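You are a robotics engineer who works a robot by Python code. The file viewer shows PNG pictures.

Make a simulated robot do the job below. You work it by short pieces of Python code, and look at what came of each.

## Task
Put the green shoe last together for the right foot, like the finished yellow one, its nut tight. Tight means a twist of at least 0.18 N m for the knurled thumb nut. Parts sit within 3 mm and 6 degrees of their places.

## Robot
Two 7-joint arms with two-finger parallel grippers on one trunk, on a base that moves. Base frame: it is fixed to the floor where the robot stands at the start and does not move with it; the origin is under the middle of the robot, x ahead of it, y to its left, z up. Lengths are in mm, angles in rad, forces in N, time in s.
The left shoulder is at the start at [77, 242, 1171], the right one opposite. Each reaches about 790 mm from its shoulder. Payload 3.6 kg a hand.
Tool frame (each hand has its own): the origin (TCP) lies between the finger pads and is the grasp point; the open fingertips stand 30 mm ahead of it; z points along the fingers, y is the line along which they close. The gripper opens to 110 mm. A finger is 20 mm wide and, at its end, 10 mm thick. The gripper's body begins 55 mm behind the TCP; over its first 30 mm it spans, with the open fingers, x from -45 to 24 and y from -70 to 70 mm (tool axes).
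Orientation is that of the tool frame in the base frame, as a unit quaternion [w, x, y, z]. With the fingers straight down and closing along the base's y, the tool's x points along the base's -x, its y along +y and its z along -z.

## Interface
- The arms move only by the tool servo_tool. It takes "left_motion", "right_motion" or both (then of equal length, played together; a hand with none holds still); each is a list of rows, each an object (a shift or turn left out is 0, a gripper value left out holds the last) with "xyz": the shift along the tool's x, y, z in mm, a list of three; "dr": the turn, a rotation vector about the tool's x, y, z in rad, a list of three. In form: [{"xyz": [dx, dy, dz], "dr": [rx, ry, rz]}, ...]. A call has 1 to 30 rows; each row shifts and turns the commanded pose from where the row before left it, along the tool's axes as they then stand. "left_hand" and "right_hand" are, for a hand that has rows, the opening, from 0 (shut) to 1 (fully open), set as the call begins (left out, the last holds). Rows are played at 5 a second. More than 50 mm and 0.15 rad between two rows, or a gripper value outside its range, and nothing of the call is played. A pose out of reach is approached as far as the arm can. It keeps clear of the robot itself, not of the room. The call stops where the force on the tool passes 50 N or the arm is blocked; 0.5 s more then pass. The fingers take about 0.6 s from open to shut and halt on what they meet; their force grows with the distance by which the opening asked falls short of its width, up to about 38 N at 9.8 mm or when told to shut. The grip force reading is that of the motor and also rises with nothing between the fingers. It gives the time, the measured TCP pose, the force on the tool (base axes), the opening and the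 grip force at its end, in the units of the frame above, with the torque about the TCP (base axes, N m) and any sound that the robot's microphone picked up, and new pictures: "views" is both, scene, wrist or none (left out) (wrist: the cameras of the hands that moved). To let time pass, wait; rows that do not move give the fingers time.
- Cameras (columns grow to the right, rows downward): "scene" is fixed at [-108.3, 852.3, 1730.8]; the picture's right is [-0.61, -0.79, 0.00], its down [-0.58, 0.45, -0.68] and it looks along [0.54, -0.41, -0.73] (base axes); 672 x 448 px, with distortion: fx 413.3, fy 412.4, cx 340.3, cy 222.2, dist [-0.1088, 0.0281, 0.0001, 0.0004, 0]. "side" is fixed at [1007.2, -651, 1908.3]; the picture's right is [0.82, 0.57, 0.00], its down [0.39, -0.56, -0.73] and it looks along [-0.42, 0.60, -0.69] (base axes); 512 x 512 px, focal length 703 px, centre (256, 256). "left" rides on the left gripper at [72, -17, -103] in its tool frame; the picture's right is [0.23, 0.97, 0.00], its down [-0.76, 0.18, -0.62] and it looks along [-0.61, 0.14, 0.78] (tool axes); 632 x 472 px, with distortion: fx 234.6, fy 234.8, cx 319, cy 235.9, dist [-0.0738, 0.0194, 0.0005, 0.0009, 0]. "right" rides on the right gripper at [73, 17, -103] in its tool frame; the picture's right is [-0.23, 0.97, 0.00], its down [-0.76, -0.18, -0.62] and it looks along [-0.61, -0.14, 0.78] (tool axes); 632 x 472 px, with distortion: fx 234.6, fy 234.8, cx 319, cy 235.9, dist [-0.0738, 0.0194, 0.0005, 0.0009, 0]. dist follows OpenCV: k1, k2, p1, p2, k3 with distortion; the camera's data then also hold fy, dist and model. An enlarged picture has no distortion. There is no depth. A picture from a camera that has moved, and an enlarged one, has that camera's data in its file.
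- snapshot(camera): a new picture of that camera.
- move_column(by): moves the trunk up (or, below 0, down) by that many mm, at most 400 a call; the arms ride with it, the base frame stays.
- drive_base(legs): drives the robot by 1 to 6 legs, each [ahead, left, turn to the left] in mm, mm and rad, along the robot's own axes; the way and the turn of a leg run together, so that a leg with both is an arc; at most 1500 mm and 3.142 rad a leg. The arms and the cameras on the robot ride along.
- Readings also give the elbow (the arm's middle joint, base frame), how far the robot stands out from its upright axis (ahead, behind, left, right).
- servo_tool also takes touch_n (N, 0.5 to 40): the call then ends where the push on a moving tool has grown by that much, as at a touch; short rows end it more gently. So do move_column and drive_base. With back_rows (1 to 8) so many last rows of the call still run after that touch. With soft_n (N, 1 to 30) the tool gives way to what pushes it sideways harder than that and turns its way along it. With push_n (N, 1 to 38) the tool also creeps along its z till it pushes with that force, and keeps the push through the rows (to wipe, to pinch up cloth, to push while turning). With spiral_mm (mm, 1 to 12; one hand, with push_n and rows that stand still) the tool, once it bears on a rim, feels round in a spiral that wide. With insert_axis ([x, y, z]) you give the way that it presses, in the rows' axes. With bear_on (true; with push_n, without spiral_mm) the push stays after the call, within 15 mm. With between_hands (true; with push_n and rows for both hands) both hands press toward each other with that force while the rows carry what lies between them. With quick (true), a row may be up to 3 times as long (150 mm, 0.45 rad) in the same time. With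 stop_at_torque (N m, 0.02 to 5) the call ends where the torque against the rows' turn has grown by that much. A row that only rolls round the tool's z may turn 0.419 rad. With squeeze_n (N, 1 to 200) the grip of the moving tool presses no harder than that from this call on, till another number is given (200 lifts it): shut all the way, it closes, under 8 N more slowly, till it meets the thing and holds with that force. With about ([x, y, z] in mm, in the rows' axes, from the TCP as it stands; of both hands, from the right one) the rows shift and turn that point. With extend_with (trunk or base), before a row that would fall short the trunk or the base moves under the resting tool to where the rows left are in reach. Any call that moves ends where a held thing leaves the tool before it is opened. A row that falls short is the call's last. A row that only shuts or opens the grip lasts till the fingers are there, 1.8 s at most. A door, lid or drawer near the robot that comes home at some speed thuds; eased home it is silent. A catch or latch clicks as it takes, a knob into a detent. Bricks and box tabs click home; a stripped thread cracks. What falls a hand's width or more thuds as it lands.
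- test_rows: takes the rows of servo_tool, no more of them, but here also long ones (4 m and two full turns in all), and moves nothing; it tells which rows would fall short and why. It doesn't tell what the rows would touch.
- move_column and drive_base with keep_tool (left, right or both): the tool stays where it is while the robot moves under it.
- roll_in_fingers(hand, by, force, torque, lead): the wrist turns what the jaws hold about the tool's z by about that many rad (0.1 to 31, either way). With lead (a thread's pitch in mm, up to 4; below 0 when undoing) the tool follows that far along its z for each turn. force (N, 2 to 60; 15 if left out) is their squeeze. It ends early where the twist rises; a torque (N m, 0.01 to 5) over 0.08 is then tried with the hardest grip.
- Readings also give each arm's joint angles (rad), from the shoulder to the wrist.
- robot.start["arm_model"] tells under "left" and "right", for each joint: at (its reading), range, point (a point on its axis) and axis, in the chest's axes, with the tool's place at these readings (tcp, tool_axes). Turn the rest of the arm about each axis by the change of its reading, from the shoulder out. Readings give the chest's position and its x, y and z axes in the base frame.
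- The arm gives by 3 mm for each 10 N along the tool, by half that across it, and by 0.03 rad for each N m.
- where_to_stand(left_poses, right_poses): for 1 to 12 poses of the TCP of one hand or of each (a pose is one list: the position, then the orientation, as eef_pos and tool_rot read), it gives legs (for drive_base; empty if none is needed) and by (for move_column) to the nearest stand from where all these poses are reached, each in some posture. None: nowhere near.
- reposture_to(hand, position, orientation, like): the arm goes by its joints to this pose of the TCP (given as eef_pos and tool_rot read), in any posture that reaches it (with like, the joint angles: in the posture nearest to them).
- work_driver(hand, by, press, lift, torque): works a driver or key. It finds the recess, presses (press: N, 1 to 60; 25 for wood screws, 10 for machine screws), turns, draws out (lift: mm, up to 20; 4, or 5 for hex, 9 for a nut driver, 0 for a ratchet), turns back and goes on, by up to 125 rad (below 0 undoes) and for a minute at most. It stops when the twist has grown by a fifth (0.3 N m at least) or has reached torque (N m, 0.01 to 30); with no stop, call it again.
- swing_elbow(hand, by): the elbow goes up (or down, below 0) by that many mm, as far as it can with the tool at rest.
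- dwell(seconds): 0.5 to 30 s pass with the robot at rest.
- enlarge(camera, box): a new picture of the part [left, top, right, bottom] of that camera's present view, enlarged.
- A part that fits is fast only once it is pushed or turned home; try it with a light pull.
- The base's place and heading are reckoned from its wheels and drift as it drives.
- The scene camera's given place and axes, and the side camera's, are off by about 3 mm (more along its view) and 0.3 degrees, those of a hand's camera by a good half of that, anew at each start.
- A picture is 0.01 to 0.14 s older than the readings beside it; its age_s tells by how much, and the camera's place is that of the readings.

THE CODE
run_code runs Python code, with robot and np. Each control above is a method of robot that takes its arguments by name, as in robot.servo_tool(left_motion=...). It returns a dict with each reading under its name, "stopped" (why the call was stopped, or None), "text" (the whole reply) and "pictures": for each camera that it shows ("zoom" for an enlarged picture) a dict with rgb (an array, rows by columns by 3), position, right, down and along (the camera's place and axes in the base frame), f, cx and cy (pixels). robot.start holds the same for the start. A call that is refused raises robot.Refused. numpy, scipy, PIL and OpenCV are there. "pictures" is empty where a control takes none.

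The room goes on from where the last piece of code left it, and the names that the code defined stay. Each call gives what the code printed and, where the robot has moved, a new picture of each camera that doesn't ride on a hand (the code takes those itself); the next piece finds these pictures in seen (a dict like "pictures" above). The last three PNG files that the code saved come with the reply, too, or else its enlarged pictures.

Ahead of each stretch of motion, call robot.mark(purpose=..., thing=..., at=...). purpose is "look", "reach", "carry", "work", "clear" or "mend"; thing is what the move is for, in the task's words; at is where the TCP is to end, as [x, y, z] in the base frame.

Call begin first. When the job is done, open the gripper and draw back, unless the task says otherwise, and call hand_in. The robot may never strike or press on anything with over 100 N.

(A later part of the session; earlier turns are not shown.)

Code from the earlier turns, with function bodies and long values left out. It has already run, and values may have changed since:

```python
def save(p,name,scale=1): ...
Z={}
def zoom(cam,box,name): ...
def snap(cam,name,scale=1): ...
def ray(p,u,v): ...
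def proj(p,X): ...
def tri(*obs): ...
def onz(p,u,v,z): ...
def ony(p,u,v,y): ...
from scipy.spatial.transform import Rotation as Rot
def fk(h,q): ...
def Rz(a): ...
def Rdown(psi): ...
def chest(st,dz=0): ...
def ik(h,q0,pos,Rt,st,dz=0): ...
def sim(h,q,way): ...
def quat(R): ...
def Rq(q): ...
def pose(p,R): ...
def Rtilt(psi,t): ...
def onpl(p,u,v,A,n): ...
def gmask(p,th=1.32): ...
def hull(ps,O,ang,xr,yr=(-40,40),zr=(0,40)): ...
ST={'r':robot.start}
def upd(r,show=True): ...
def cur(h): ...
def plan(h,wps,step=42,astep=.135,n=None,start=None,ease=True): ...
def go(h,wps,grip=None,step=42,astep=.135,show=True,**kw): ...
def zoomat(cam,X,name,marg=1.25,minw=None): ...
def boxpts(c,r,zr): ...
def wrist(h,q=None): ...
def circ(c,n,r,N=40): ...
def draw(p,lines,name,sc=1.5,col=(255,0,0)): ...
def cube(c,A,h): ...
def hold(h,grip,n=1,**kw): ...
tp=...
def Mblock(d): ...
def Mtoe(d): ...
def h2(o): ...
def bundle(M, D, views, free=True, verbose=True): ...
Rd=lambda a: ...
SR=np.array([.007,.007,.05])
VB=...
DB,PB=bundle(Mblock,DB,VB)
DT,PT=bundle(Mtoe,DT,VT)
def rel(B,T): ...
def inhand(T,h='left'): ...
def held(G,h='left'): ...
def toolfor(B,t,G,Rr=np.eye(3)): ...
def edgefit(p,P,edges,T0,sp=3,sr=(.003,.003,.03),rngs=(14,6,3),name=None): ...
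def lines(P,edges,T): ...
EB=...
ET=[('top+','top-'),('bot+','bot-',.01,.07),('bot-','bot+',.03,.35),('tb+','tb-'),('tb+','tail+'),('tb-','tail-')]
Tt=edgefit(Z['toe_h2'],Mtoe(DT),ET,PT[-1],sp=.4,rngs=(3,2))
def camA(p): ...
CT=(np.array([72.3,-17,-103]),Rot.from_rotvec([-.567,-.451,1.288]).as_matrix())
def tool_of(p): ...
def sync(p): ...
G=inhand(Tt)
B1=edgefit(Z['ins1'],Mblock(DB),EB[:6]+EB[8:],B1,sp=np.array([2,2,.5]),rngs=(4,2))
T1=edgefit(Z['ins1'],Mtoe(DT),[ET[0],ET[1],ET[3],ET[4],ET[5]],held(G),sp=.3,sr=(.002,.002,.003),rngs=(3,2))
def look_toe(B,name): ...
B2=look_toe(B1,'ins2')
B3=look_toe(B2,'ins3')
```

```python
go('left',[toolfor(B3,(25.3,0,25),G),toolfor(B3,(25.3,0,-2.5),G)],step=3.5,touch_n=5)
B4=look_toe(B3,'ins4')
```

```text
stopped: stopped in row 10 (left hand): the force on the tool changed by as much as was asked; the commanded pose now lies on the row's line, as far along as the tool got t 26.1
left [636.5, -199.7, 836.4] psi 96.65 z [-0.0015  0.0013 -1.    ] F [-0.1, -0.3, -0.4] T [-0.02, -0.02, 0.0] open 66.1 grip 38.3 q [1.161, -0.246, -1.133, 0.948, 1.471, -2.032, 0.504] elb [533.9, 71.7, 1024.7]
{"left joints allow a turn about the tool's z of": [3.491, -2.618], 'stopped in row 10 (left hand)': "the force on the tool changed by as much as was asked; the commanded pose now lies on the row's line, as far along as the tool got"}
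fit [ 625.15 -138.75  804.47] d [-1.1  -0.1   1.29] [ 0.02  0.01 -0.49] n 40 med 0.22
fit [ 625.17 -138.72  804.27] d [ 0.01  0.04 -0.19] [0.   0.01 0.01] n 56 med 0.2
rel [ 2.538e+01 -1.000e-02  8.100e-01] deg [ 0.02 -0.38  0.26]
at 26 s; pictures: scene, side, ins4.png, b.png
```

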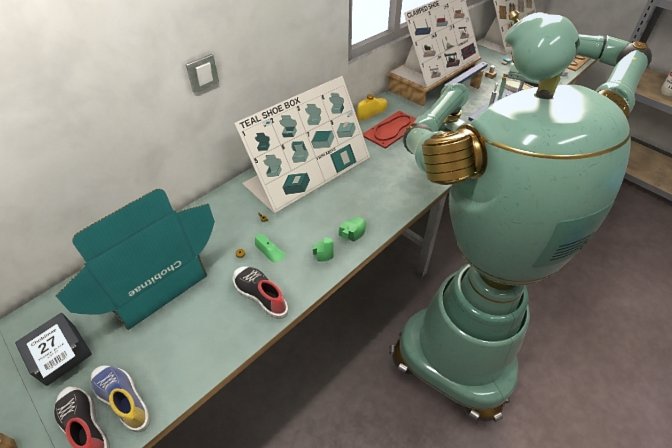

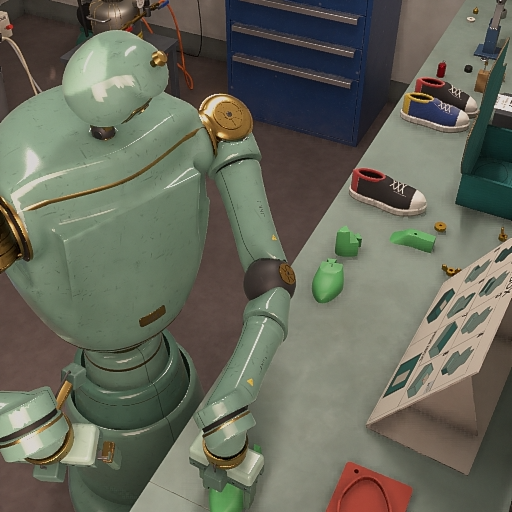

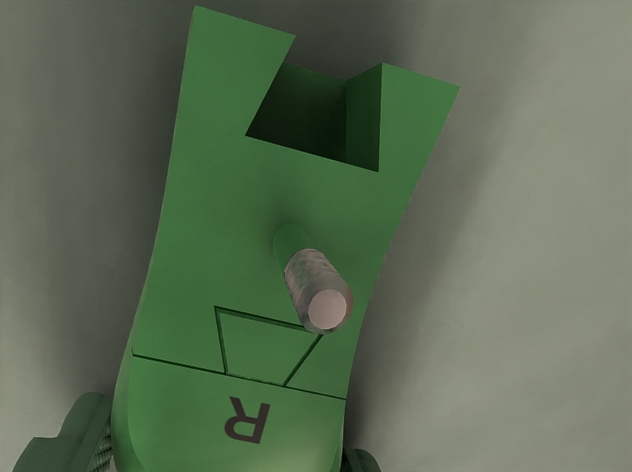

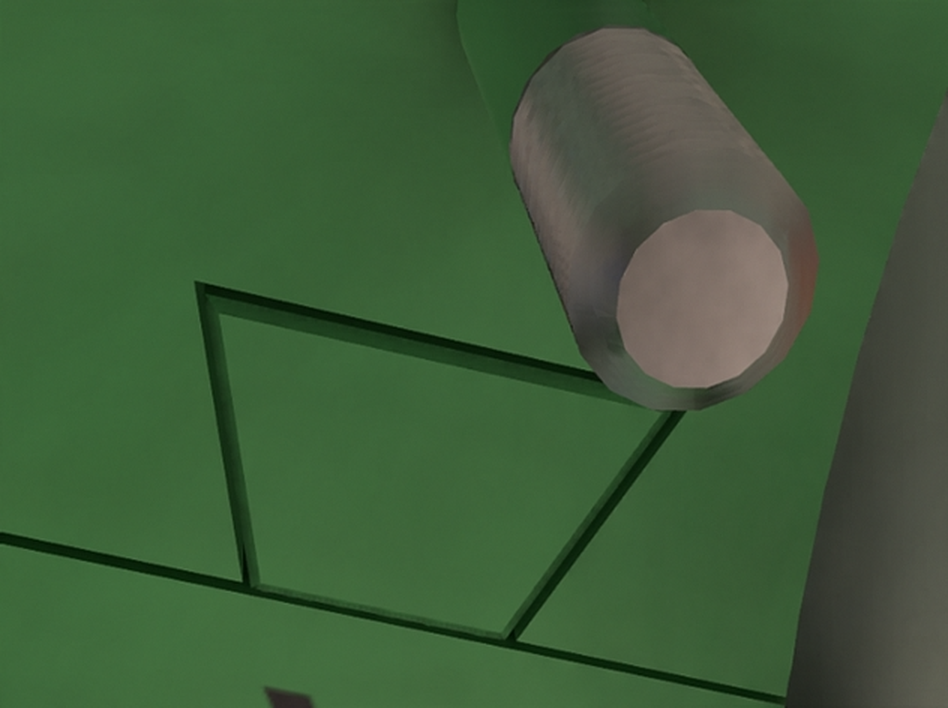

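```python
def Mheel(d):
    P={'back':(d['xb'],d['yb'],d['zb'])}
    for g,k in(('+',1),('-',-1)):
        P['top'+g]=(0,d['t'+g],d['H']);P['bot'+g]=(0,d['b'+g],0);P['up'+g]=(d['xu'],d['u'+g],d['zu'])
        P['tail'+g]=(d['dt'],k*d['wt'],d['z1']);P['tb'+g]=(d['dt'],k*d['wt'],d['z0'])
    return P
DH={'t+':18.8,'t-':-20.7,'b+':21.4,'b-':-23.1,'H':39.4,'dt':12.06,'wt':10.42,'z1':38.8,'z0':13,'xu':-20.5,'u+':10,'u-':-11,'zu':68,'xb':-46,'yb':0,'zb':63}
OH=(511.8,458,802)
VH=[(Z['heel_side'],{'back':(126,126),'up+':(220,60),'up-':(254,120),'top+':(279,116),'top-':(343,229),'tail+':(346,133),'tail-':(378,190),'tb-':(368,276),'bot-':(332,367)},OH,Rd(50),4,SR),
(Z['heel_scene'],{'back':(468,122),'up+':(336,140),'up-':(343,61),'top+':(237,262),'top-':(252,111),'tail+':(178,230),'tail-':(187,150),'tb+':(185,308),'bot+':(244,394)},OH,Rd(50),4,SR),
(Z['heel_l'],{'back':(183,243),'up+':(317,325),'up-':(226,386),'top+':(421,299),'top-':(264,404),'tail+':(424,364),'tail-':(341,417),'tb+':(424,300),'bot+':(430,199)},OH,Rd(50),2,SR),
(Z['heel_l1'],{'back':(272,70),'up+':(353,236),'up-':(243,240),'top+':(445,313),'top-':(272,319),'tail+':(420,370),'tail-':(331,373),'tb+':(440,341),'bot+':(484,278)},OH,Rd(50),2,SR),
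(Z['heel_l2'],{'back':(459,151),'up+':(483,265),'up-':(365,291),'top-':(178,321),'tail+':(305,331),'tail-':(208,352),'tb-':(132,303),'bot-':(56,250)},OH,Rd(50),2,SR)]
DH,PH=bundle(Mheel,DH,VH)
Hh=PH[-1];gh=Hh[0]+Hh[1]@[-13,-.9,34];print(gh)
Z0={'xyz':[0,0,0]}
p,R=cur('left')
robot.mark(purpose='clear',thing='green toe part R',at=[636,-199,880])
hold('left',80,1)
robot.mark(purpose='reach',thing='green heel part',at=gh.round(1).tolist())
L=plan('left',[(p+[0,0,45],R),(p+[-5,25,95],Rdown(94)),((520,380,935),Rdown(54)),(gh+[0,0,75],Rdown(50)),(gh+[0,0,55],Rdown(50))],step=40)
t=robot.test_rows(left_motion=L)['text'];print(len(L),t)
if 'every row is in reach' in t:
    upd(robot.servo_tool(left_motion=L))
    c=zoomat('left',boxpts((505,450),25,(801,870)),'heel_l3',1.0);sync(c)
    EH=[('top+','top-'),('up+','up-'),('tb+','tb-'),('tb+','tail+'),('tb-','tail-'),('bot+','bot-',.02,.2),('bot-','bot+',.02,.15)]
    draw(c,lines(Mheel(DH),EH,Hh),'a.png',2)
```

```text
[510.24 459.16 800.48] yaw 49.93 up [-0.0099  0.0027  0.9999] rms 0.64 max 1.3 sig [1.033 2.32  2.28  0.004 0.004 0.005]
[514.43 456.93 798.35] yaw 50.33 up [-3.e-04 -6.e-04  1.e+00] rms 0.53 max 1.4 sig [1.576 0.991 2.297 0.004 0.004 0.004]
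[512.   456.78 802.  ] yaw 50.44 up [-0.0032 -0.0042  1.    ] rms 0.56 max 1.1 sig [0.655 0.188 1.126 0.003 0.004 0.004]
[511.02 459.1  804.89] yaw 50.00 up [-2.0e-04 -2.8e-03  1.0e+00] rms 0.67 max 1.3 sig [0.321 0.147 0.801 0.004 0.004 0.003]
[512.31 454.51 803.26] yaw 49.95 up [4.3e-03 5.0e-04 1.0e+00] rms 0.51 max 1.5 sig [0.206 0.889 0.78  0.005 0.003 0.005]
{'t+': 18.78, 't-': -20.64, 'b+': 21.2, 'b-': -22.99, 'H': 39.54, 'dt': 12.26, 'wt': 10.37, 'z1': 38.97, 'z0': 13.55, 'xu': -19.93, 'u+': 10.12, 'u-': -10.89, 'zu': 67.74, 'xb': -45.28, 'yb': -0.0, 'zb': 62.67}
[504.77929432 443.99367231 837.29348266]
stopped: None t 26.7
left [636.2, -200.1, 836.2] psi 96.65 z [-0.0015  0.0013 -1.    ] F [-0.2, -0.1, -0.7] T [0.0, 0.0, 0.03] open 79.8 grip 0.0 q [1.161, -0.248, -1.133, 0.946, 1.47, -2.032, 0.504] elb [532.3, 70.0, 1023.9]
{'left_mean force': [0.2, -0.12, -0.66], 'right_mean force': [0.25, -0.06, -0.11], "left joints allow a turn about the tool's z of": [3.491, -2.618]}
20 every row is in reach
stopped: None t 31.2
left [507.2, 443.1, 895.1] psi 50.16 z [-0.0098  0.002  -1.    ] F [-0.6, -0.1, 1.0] T [0.0, -0.05, 0.01] open 79.8 grip 0.0 q [0.675, 2.108, -1.271, 2.293, 1.752, -0.902, -1.489] elb [322.3, 518.4, 1291.2]
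{"left joints allow a turn about the tool's z of": [1.571, -5.76]}
at 31 s; pictures: scene, side, heel_l3.png, a.png
```

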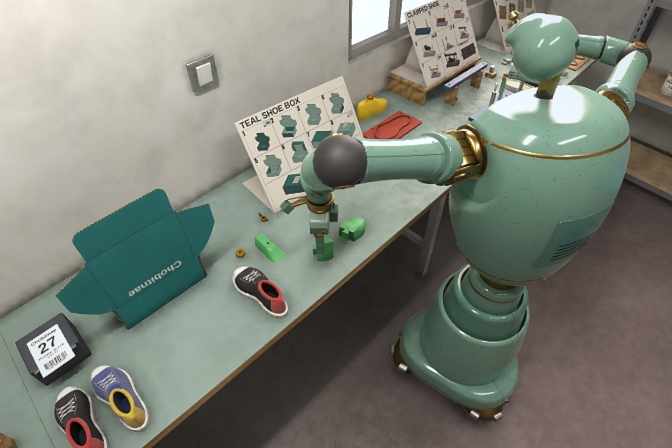

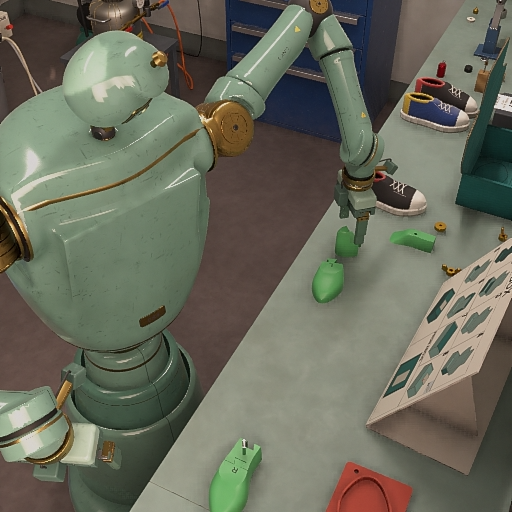

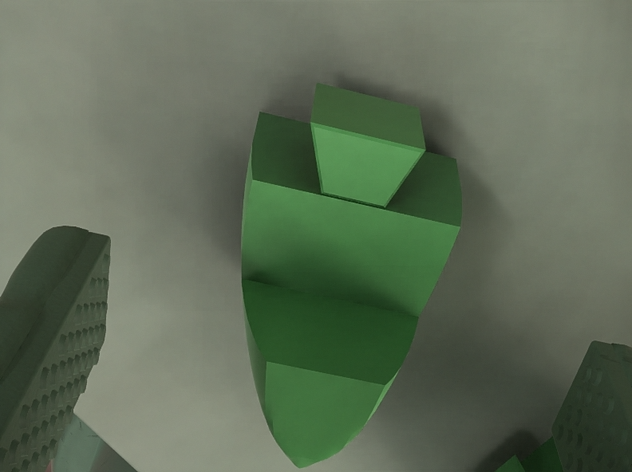

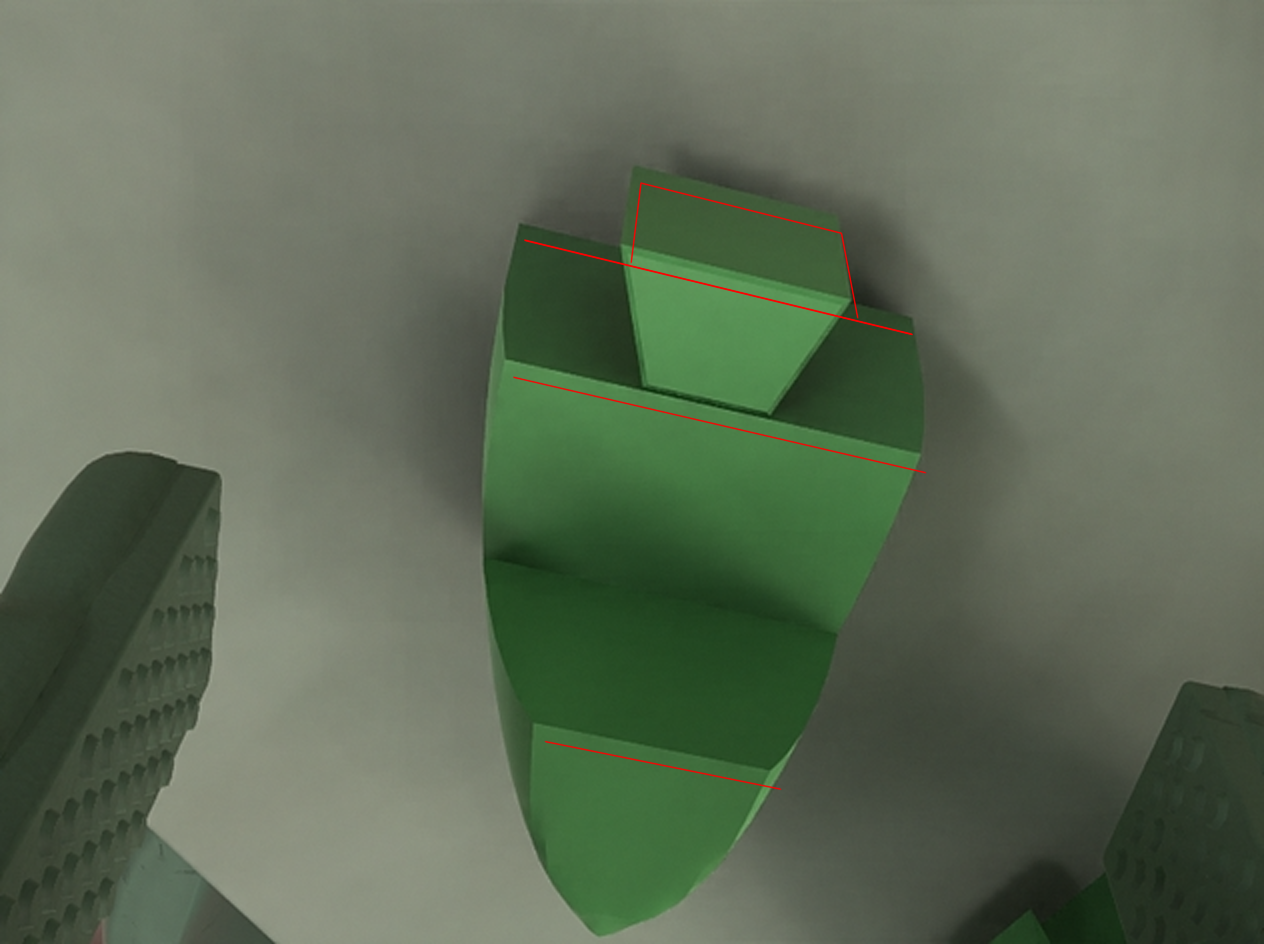

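```python
VH.append((Z['heel_l3'],h2({'up+':(534,723),'up-':(770,770),'top+':(505,358),'top-':(921,455),'tail+':(621,243),'tail-':(852,298),'tb+':(634,165),'tb-':(840,217),'bot+':(520,223),'bot-':(913,319)}),OH,Rd(50),4,SR))
DH,PH=bundle(Mheel,DH,VH)
Hh=PH[-1];gh=Hh[0]+Hh[1]@[-11,-.9,34];print(gh,cur('left')[0])
c=zoomat('left',boxpts((505,450),25,(801,870)),'heel_l3b',1.0);print('still:',abs(c['rgb'].astype(float)-Z['heel_l3']['rgb']).mean())
zoomat('left',boxpts((615,560),50,(801,830)),'top_l1',1.0)
go('left',[(gh+[0,0,25],Rdown(50)),(gh,Rdown(50))],step=24,grip=62)
c=zoomat('left',boxpts((505,450),25,(801,870)),'heel_l4',1.0);sync(c)
H4=edgefit(c,Mheel(DH),EH,Hh,rngs=(20,8,3));print(inhand(H4)[0])
```

```text
[510.16 459.28 800.47] yaw 49.84 up [-0.0097  0.0046  0.9999] rms 0.70 max 1.4 sig [1.019 2.301 2.262 0.004 0.003 0.004]
[514.25 457.05 798.69] yaw 50.40 up [ 0.0019 -0.0019  1.    ] rms 0.53 max 1.3 sig [1.546 0.966 2.261 0.004 0.004 0.004]
[512.14 456.78 801.87] yaw 50.51 up [-0.0018 -0.0038  1.    ] rms 0.55 max 1.1 sig [0.634 0.18  1.107 0.003 0.003 0.003]
[511.07 459.09 804.94] yaw 50.06 up [ 4.0e-04 -3.1e-03  1.0e+00] rms 0.66 max 1.3 sig [0.311 0.134 0.793 0.003 0.003 0.003]
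[512.24 454.64 803.28] yaw 49.84 up [0.0053 0.0023 1.    ] rms 0.55 max 1.6 sig [0.186 0.87  0.752 0.004 0.003 0.005]
[512.85 456.12 803.23] yaw 50.15 up [-0.0048  0.0041  1.    ] rms 0.35 max 0.8 sig [0.129 0.184 0.565 0.003 0.003 0.003]
{'t+': 18.81, 't-': -20.68, 'b+': 21.29, 'b-': -23.18, 'H': 39.36, 'dt': 12.24, 'wt': 10.44, 'z1': 38.83, 'z0': 13.56, 'xu': -19.94, 'u+': 10.16, 'u-': -10.85, 'zu': 67.46, 'xb': -45.3, 'yb': 0.01, 'zb': 62.32}
[506.32731303 447.23217969 837.23380625] [506.80589264 443.26256336 894.72972901]
still: 5.048543320460559
stopped: None t 32.4
left [507.1, 446.6, 838.1] psi 49.80 z [ 0.001   0.0027 -1.    ] F [0.0, 0.0, 0.3] T [0.0, 0.0, 0.02] open 62.1 grip 0.1 q [0.668, 1.955, -1.396, 2.206, 1.524, -0.808, -1.401] elb [345.1, 533.2, 1256.0]
{"left joints allow a turn about the tool's z of": [1.571, -4.363]}
fit [511.22 455.35 797.3 ] d [-1.63 -0.77 -5.93] [-0.11  0.08  0.21] n 53 med 0.3
[ 8.23556066 -1.78330709 39.20179634]
at 32 s; pictures: scene, side, heel_l3b.png, top_l1.png, heel_l4.png
```

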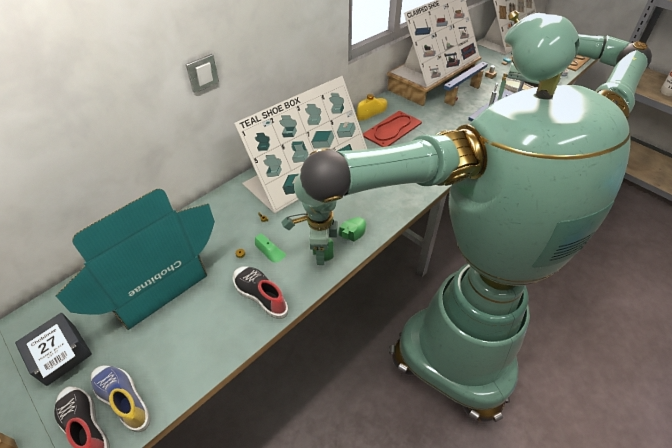

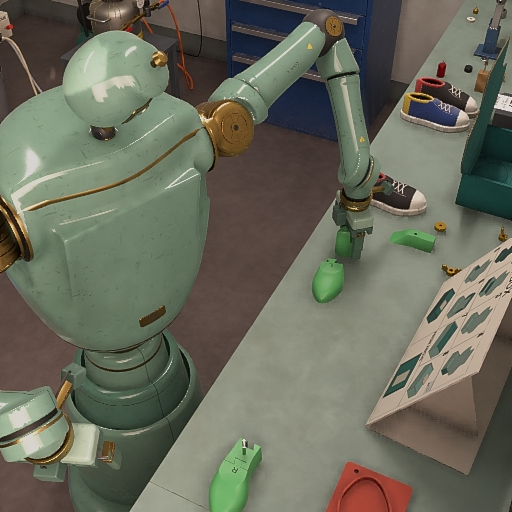

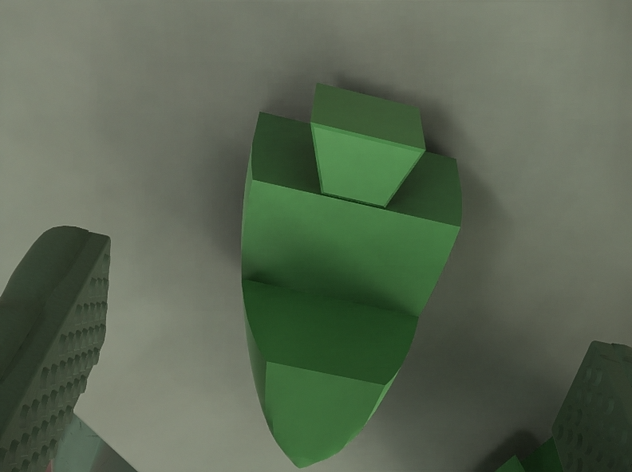

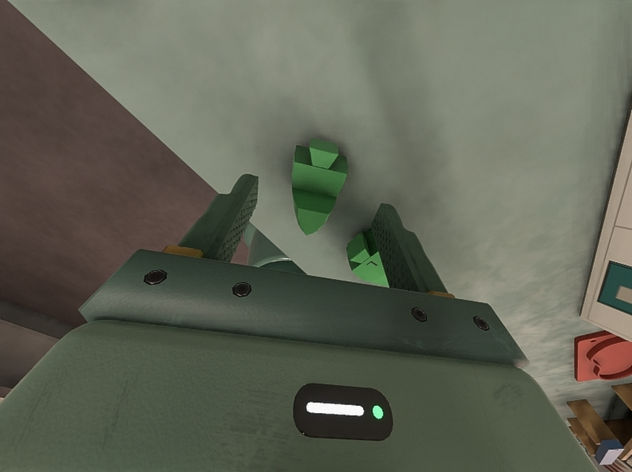

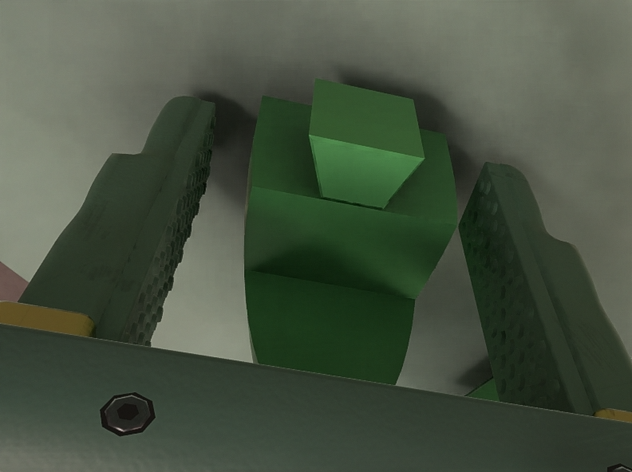

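```python
hold('left',0,1)
EH=[('top+','top-'),('tb+','tb-'),('tb+','tail+'),('tb-','tail-'),('bot+','bot-',.03,.2),('bot-','bot+',.02,.12)]
def heelshot(name):
    c=zoomat('left',tp('left',[[x,y,z] for x in(8,24) for y in(-24,24) for z in(-6,36)]),name,1.0);sync(c);save(c,name+'.png',2);return c
c=heelshot('heel_h0')
assert 38<ST['r']['left_opening']<50
G0=(np.array([11,-.9,34]),np.diag([1.,-1,-1]))
pt,Rt=toolfor(B4,(-29,0,56),G0);Rt=Rdown(-82.4)
robot.mark(purpose='carry',thing='green heel part',at=toolfor(B4,(-25.1,0,0),G0)[0].round(1).tolist())
p,R=cur('left')
L=plan('left',[(p+[2,-3,45],R),(p+[25,-70,85],Rdown(32)),(pt+[-4,35,22],Rdown(-78)),(pt,Rt)],step=40)
t=robot.test_rows(left_motion=L)['text'];print(len(L),t)
if 'every row is in reach' in t:
    upd(robot.servo_tool(left_motion=L))
    c=heelshot('heel_h1')
    c=zoomat('left',boxpts((625,-137),29,(840,841)),'hins0',1.0);save(c,'hins0.png',2)
```

```text
stopped: None t 33.3
left [507.3, 447.1, 837.8] psi 49.80 z [ 0.001   0.0027 -1.    ] F [-0.7, 0.7, -1.1] T [0.02, -0.02, -0.05] open 42.1 grip 37.8 q [0.667, 1.953, -1.396, 2.203, 1.525, -0.808, -1.403] elb [345.1, 533.2, 1256.0]
{'left_mean force': [-0.06, 0.29, 0.12], 'right_mean force': [-0.16, 0.23, 0.03], "left joints allow a turn about the tool's z of": [1.571, -4.363]}
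20 every row is in reach
stopped: None t 37.7
left [615.3, -99.0, 896.9] psi -82.62 z [-2.0e-04  2.8e-03 -1.0e+00] F [0.1, -0.7, 0.1] T [0.0, -0.03, -0.02] open 42.1 grip 37.9 q [1.154, 0.122, -1.136, 1.607, 1.906, -2.423, -2.147] elb [575.2, 177.8, 1012.3]
{"left joints allow a turn about the tool's z of": [1.047, -5.411]}
at 38 s; pictures: scene, side, heel_h0.png, heel_h1.png, hins0.png
```

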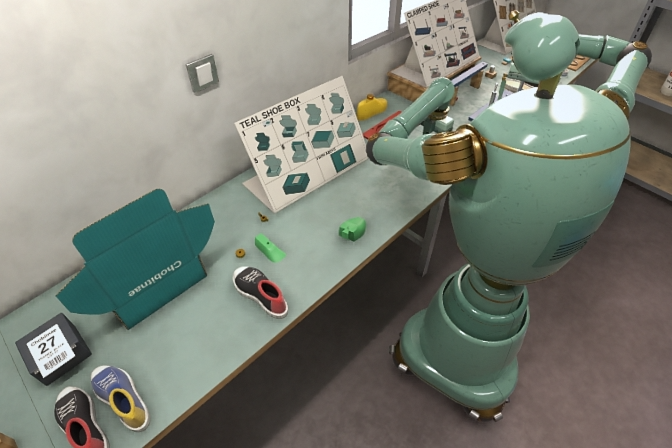

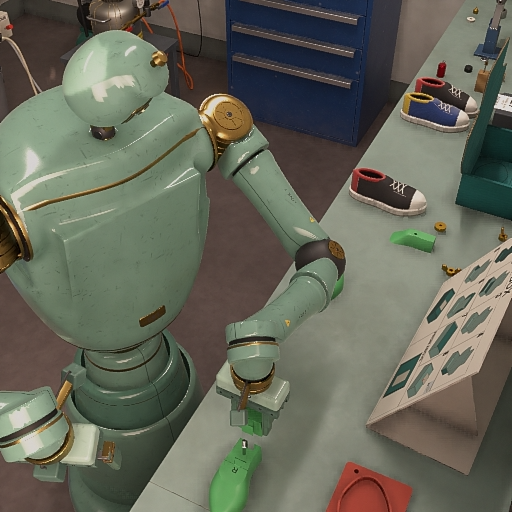

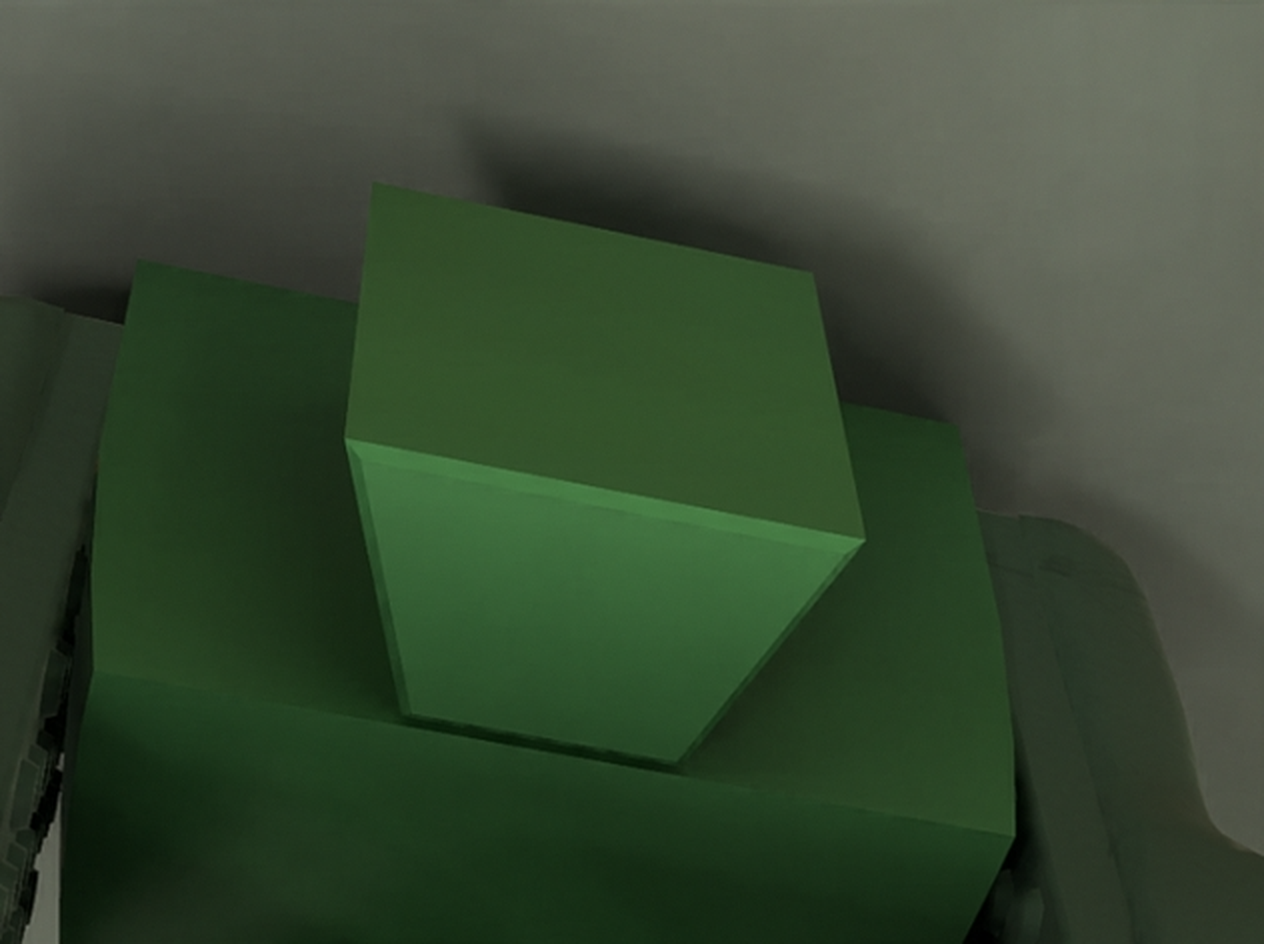

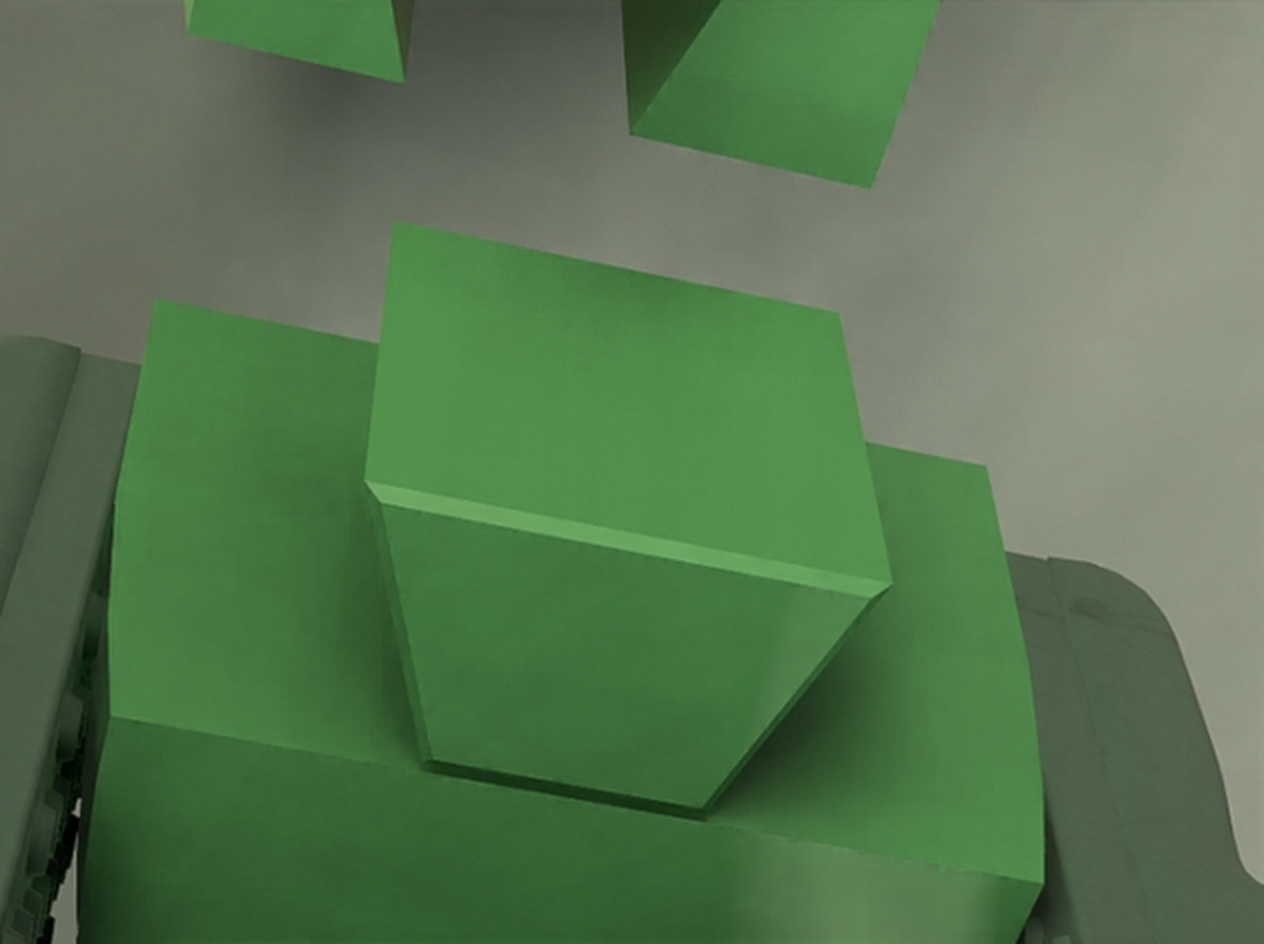

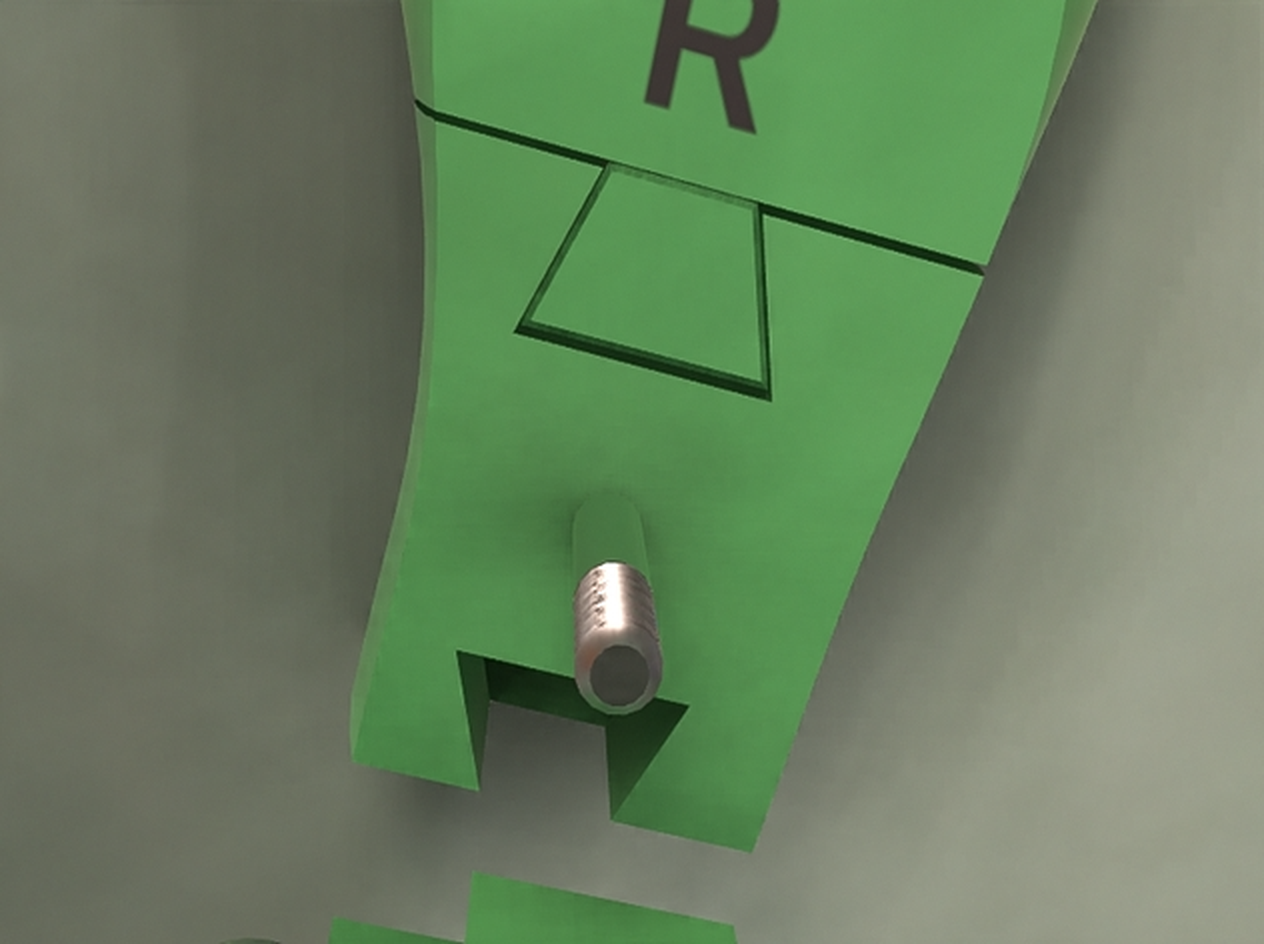

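```python
VH2=VH+[(Z['heel_h0'],h2({'top+':(93,671),'top-':(1014,836),'tail+':(345,436),'tail-':(866,540),'tb+':(373,182),'tb-':(813,273),'bot+':(137,259),'bot-':(959,425)}),(513,456,803),Rd(50),4,SR),
(Z['heel_h1'],h2({'top+':(110,715),'top-':(1043,882),'tail+':(365,480),'tail-':(893,584),'tb+':(394,221),'tb-':(839,313),'bot+':(155,299),'bot-':(987,466)}),tp('left',(11,-1,34)),Rd(-82.5),6,np.array([.02,.02,.05]))]
DH,PH=bundle(Mheel,DH,VH2)
VB2=VB+[(Z['hins0'],h2({'stud':(619,675),'htop+':(357,762),'htop-':(752,853),'hm+':(478,791),'hm-':(611,820),'hi+':(456,650),'hi-':(690,704),'ti+':(513,332),'ti-':(772,402),'ttop+':(437,121),'ttop-':(984,276),'hf+':(490,699)}),B4[0],B4[1],5,SR)]
DB,PB=bundle(Mblock,DB,VB2)
sync(Z['hins0']);G=inhand(PH[-1]);B=PB[-1];rel(B,PH[-1]);print(G[0],np.degrees(Rot.from_matrix(G0[1].T@G[1]).as_rotvec()))
```

```text
[510.1  459.38 800.39] yaw 49.82 up [-0.0093  0.0048  0.9999] rms 0.73 max 1.5 sig [1.008 2.281 2.244 0.004 0.003 0.004]
[514.14 457.13 798.86] yaw 50.41 up [ 0.0021 -0.0017  1.    ] rms 0.55 max 1.3 sig [1.52  0.948 2.231 0.003 0.004 0.004]
[512.12 456.78 801.93] yaw 50.51 up [-0.0016 -0.0036  1.    ] rms 0.55 max 1.1 sig [0.624 0.176 1.097 0.003 0.003 0.003]
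[511.05 459.1  804.99] yaw 50.06 up [ 5.0e-04 -2.8e-03  1.0e+00] rms 0.65 max 1.2 sig [0.305 0.128 0.787 0.003 0.003 0.003]
[512.21 454.8  803.17] yaw 49.77 up [0.0055 0.0025 1.    ] rms 0.56 max 1.6 sig [0.176 0.856 0.742 0.004 0.003 0.004]
[512.84 456.15 803.26] yaw 50.13 up [-0.0043  0.0038  1.    ] rms 0.32 max 0.7 sig [0.121 0.175 0.557 0.003 0.003 0.003]
[512.64 457.68 803.35] yaw 50.73 up [-0.0029 -0.0033  1.    ] rms 0.33 max 0.8 sig [0.092 0.162 0.361 0.003 0.002 0.002]
[ 618.13 -109.15  863.98] yaw -81.67 up [-7.e-04 -6.e-04  1.e+00] rms 0.29 max 0.7 sig [0.093 0.163 0.361 0.003 0.002 0.002]
{'t+': 18.78, 't-': -20.66, 'b+': 21.28, 'b-': -23.25, 'H': 39.31, 'dt': 12.21, 'wt': 10.47, 'z1': 38.86, 'z0': 13.58, 'xu': -19.96, 'u+': 10.16, 'u-': -10.85, 'zu': 67.43, 'xb': -45.31, 'yb': 0.01, 'zb': 62.27}
[ 626.61 -138.21  802.59] yaw -81.94 up [-1.0e-04  2.6e-03  1.0e+00] rms 0.45 max 1.1 sig [9.180e-01 1.243e+00 2.626e+00 3.000e-03 3.000e-03 2.000e-03]
[ 628.8  -136.72  799.69] yaw -81.96 up [ 0.0062 -0.0019  1.    ] rms 0.58 max 1.4 sig [1.607 2.17  2.022 0.003 0.003 0.003]
[ 626.03 -137.76  802.74] yaw -82.15 up [-0.0023 -0.0036  1.    ] rms 0.33 max 0.7 sig [0.113 0.182 0.541 0.002 0.002 0.002]
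[ 625.91 -139.28  803.68] yaw -82.48 up [1.9e-03 6.0e-04 1.0e+00] rms 0.53 max 1.4 sig [0.121 0.225 0.535 0.003 0.002 0.002]
{'zs': 81.48, 'xh': -24.7, 'xt': 24.86, 'H': 39.53, 'm': 6.55, 'w': 10.97, 'd': 12.12, 'zf': 11.93, 'ht+': 18.65, 'ht-': -20.78, 'hb+': 21.34, 'hb-': -23.14, 'tt+': 19.72, 'tt-': -24.83, 'tb+': 23.41, 'tb-': -28.61}
rel [-30.87  -3.88  60.3 ] deg [0.16 0.04 0.8 ]
[10.391897   -1.99086327 33.11857162] [ 0.07457634 -0.058174    0.92509364]
at 38 s; pictures: none, as the robot has not moved
```

```python
EB2=[('ti-','ti+'),('ti-','tm-'),('ti+','tm+'),('ttop-','tm-'),('ttop+','tm+'),('hi+','hi-',.05,.4),('htop+','hm+',.08,.5),('htop-','hm-',.05,.4)]
def look_heel(B,name,pred):
    c=zoomat('left',boxpts(B[0],28,(841,843)),name,1.0);sync(c)
    B0=(held(G)[0]-B[1]@np.array(pred),B[1])
    B=edgefit(c,Mblock(DB),EB2,B0,sp=np.array([2,2,1]),rngs=(12,5,2))
    rel(B,held(G));draw(c,lines(Mblock(DB),EB2,B)+lines(Mheel(DH),EH,held(G)),'a.png',2);save(c,name+'.png',2)
    z=zoomat('left',tp('left',[[x,y,z] for x in(10,30) for y in(-20,18) for z in(0,24)]),'b',1.0);save(z,'b.png',2)
    return B
go('left',[toolfor(B,(-27,0,46),G),toolfor(B,(-26.2,0,32),G)],step=9)
B1=look_heel(B,'hins1',(-26.2,0,32))
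```

```text
stopped: None t 39.0
left [620.5, -104.1, 869.0] psi -83.51 z [-0.003   0.0027 -1.    ] F [1.3, 0.0, -0.4] T [-0.01, 0.01, 0.02] open 42.1 grip 37.9 q [1.08, 0.093, -1.108, 1.541, 1.777, -2.375, -2.269] elb [558.9, 175.7, 993.2]
{"left joints allow a turn about the tool's z of": [0.873, -5.411]}
fit [ 627.59 -141.07  805.31] d [ 0.6  -0.06  1.59] [0.05 0.02 0.24] n 62 med 0.21
rel [-26.37  -0.48  30.39] deg [-0.14  0.04 -0.25]
at 39 s; pictures: scene, side, a.png, hins1.png, b.png
```

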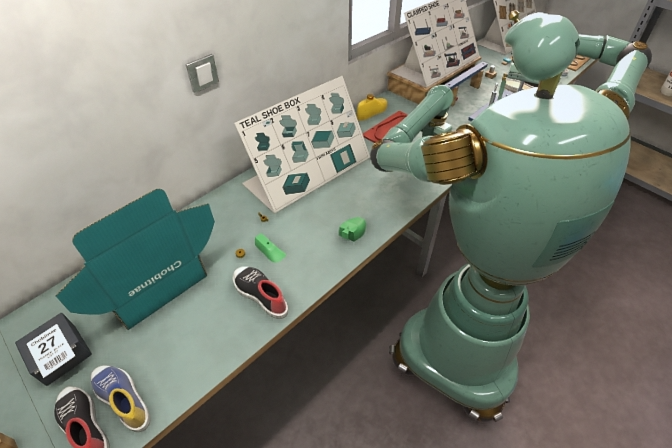

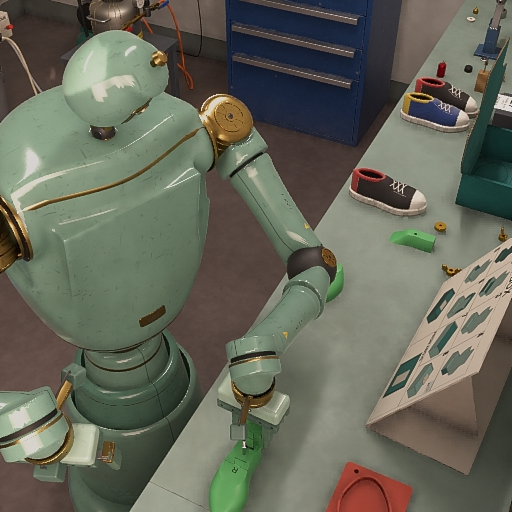

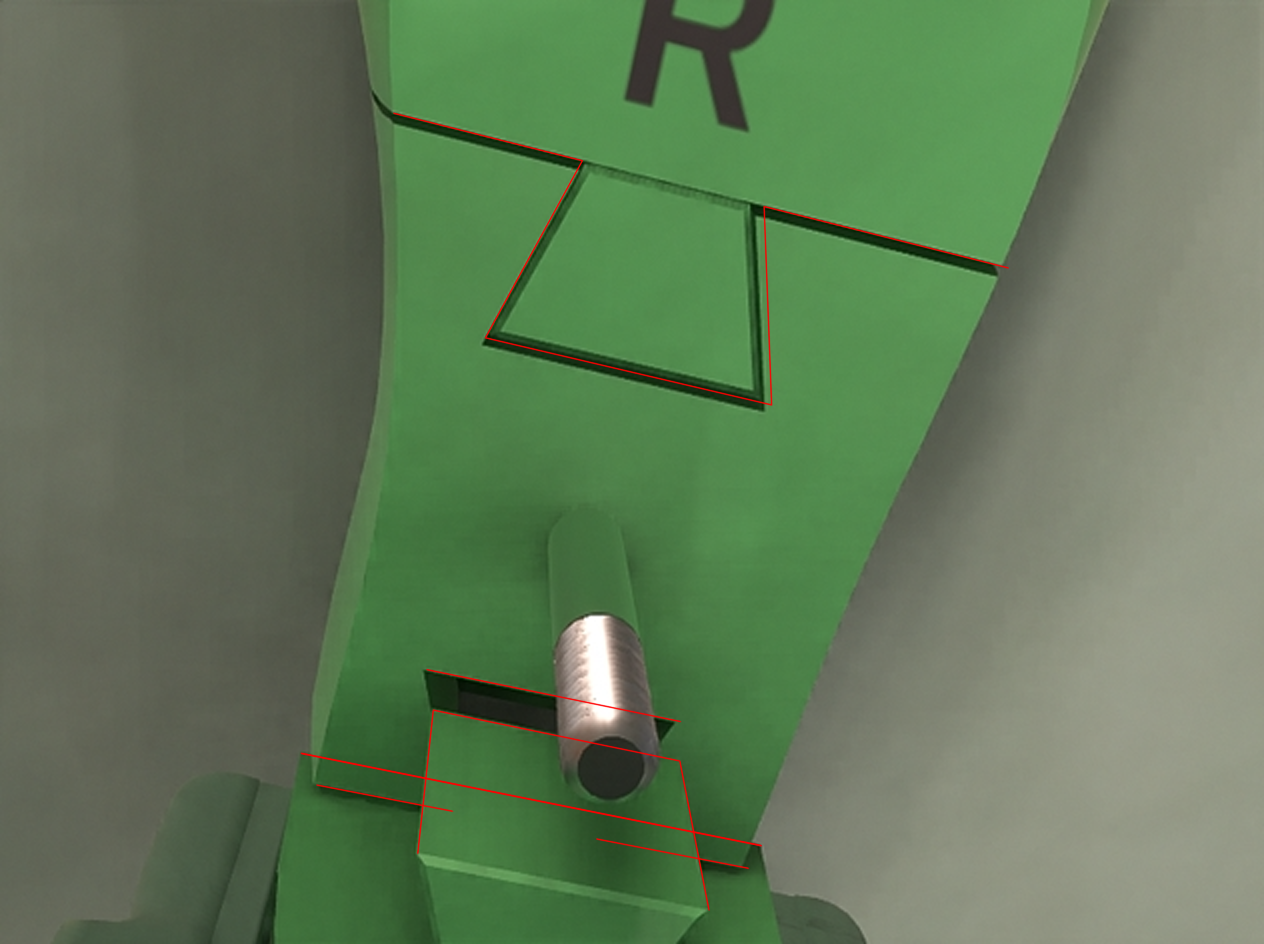

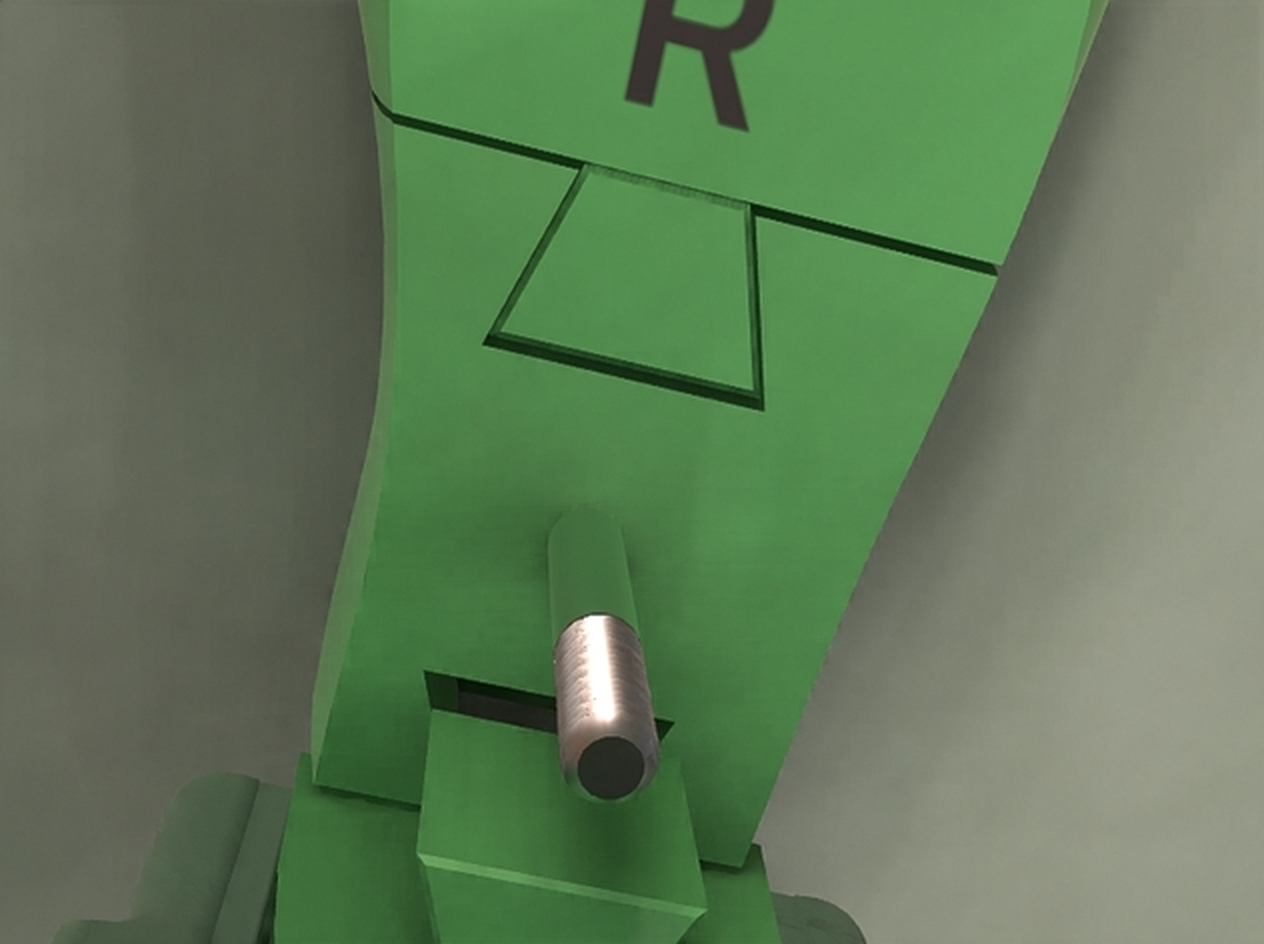

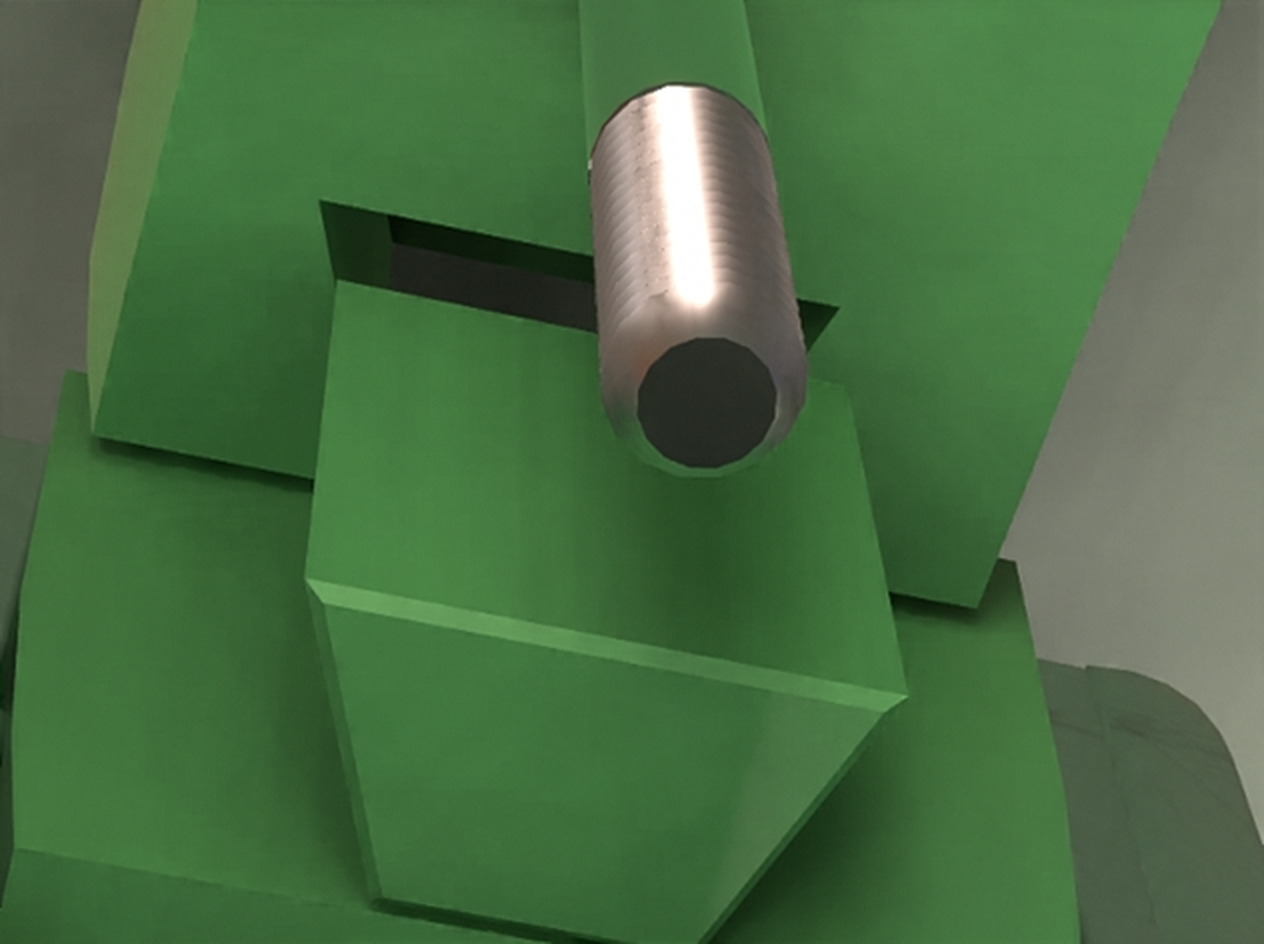

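```python
_,(B1,)=bundle(Mblock,DB,[(Z['hins1'],h2({'stud':(610,768),'htop+':(316,785),'htop-':(741,867),'hi+':(424,670),'hi-':(675,721),'ti+':(482,345),'ti-':(765,411),'ttop+':(394,123),'ttop-':(998,277)}),B1[0],B1[1],3,np.array([.003,.003,.03]))],free=False)
_,(Hb,)=bundle(Mheel,DH,[(Z['b'],h2({'top+':(16,847),'tail+':(305,578),'tail-':(908,696),'tb+':(337,280),'tb-':(847,386),'bot+':(65,370),'bot-':(1015,561)}),*held(G),.4,np.array([.002,.002,.003]))],free=False)
t,r=rel(B1,held(G));rel(B1,Hb)
```

```text
[ 627.48 -140.25  803.59] yaw -82.39 up [ 3.7e-03 -3.0e-04  1.0e+00] rms 0.35 max 0.7 sig [0.098 0.098 0.204 0.002 0.002 0.002]
[ 623.64 -114.95  835.63] yaw -82.49 up [ 4.e-03 -2.e-04  1.e+00] rms 0.38 max 0.9 sig [0.044 0.074 0.154 0.001 0.001 0.001]
rel [-25.55  -0.6   32.11] deg [-0.06  0.03 -0.09]
rel [-25.61  -0.57  32.02] deg [-0.02 -0.01 -0.1 ]
at 39 s; pictures: none, as the robot has not moved
```

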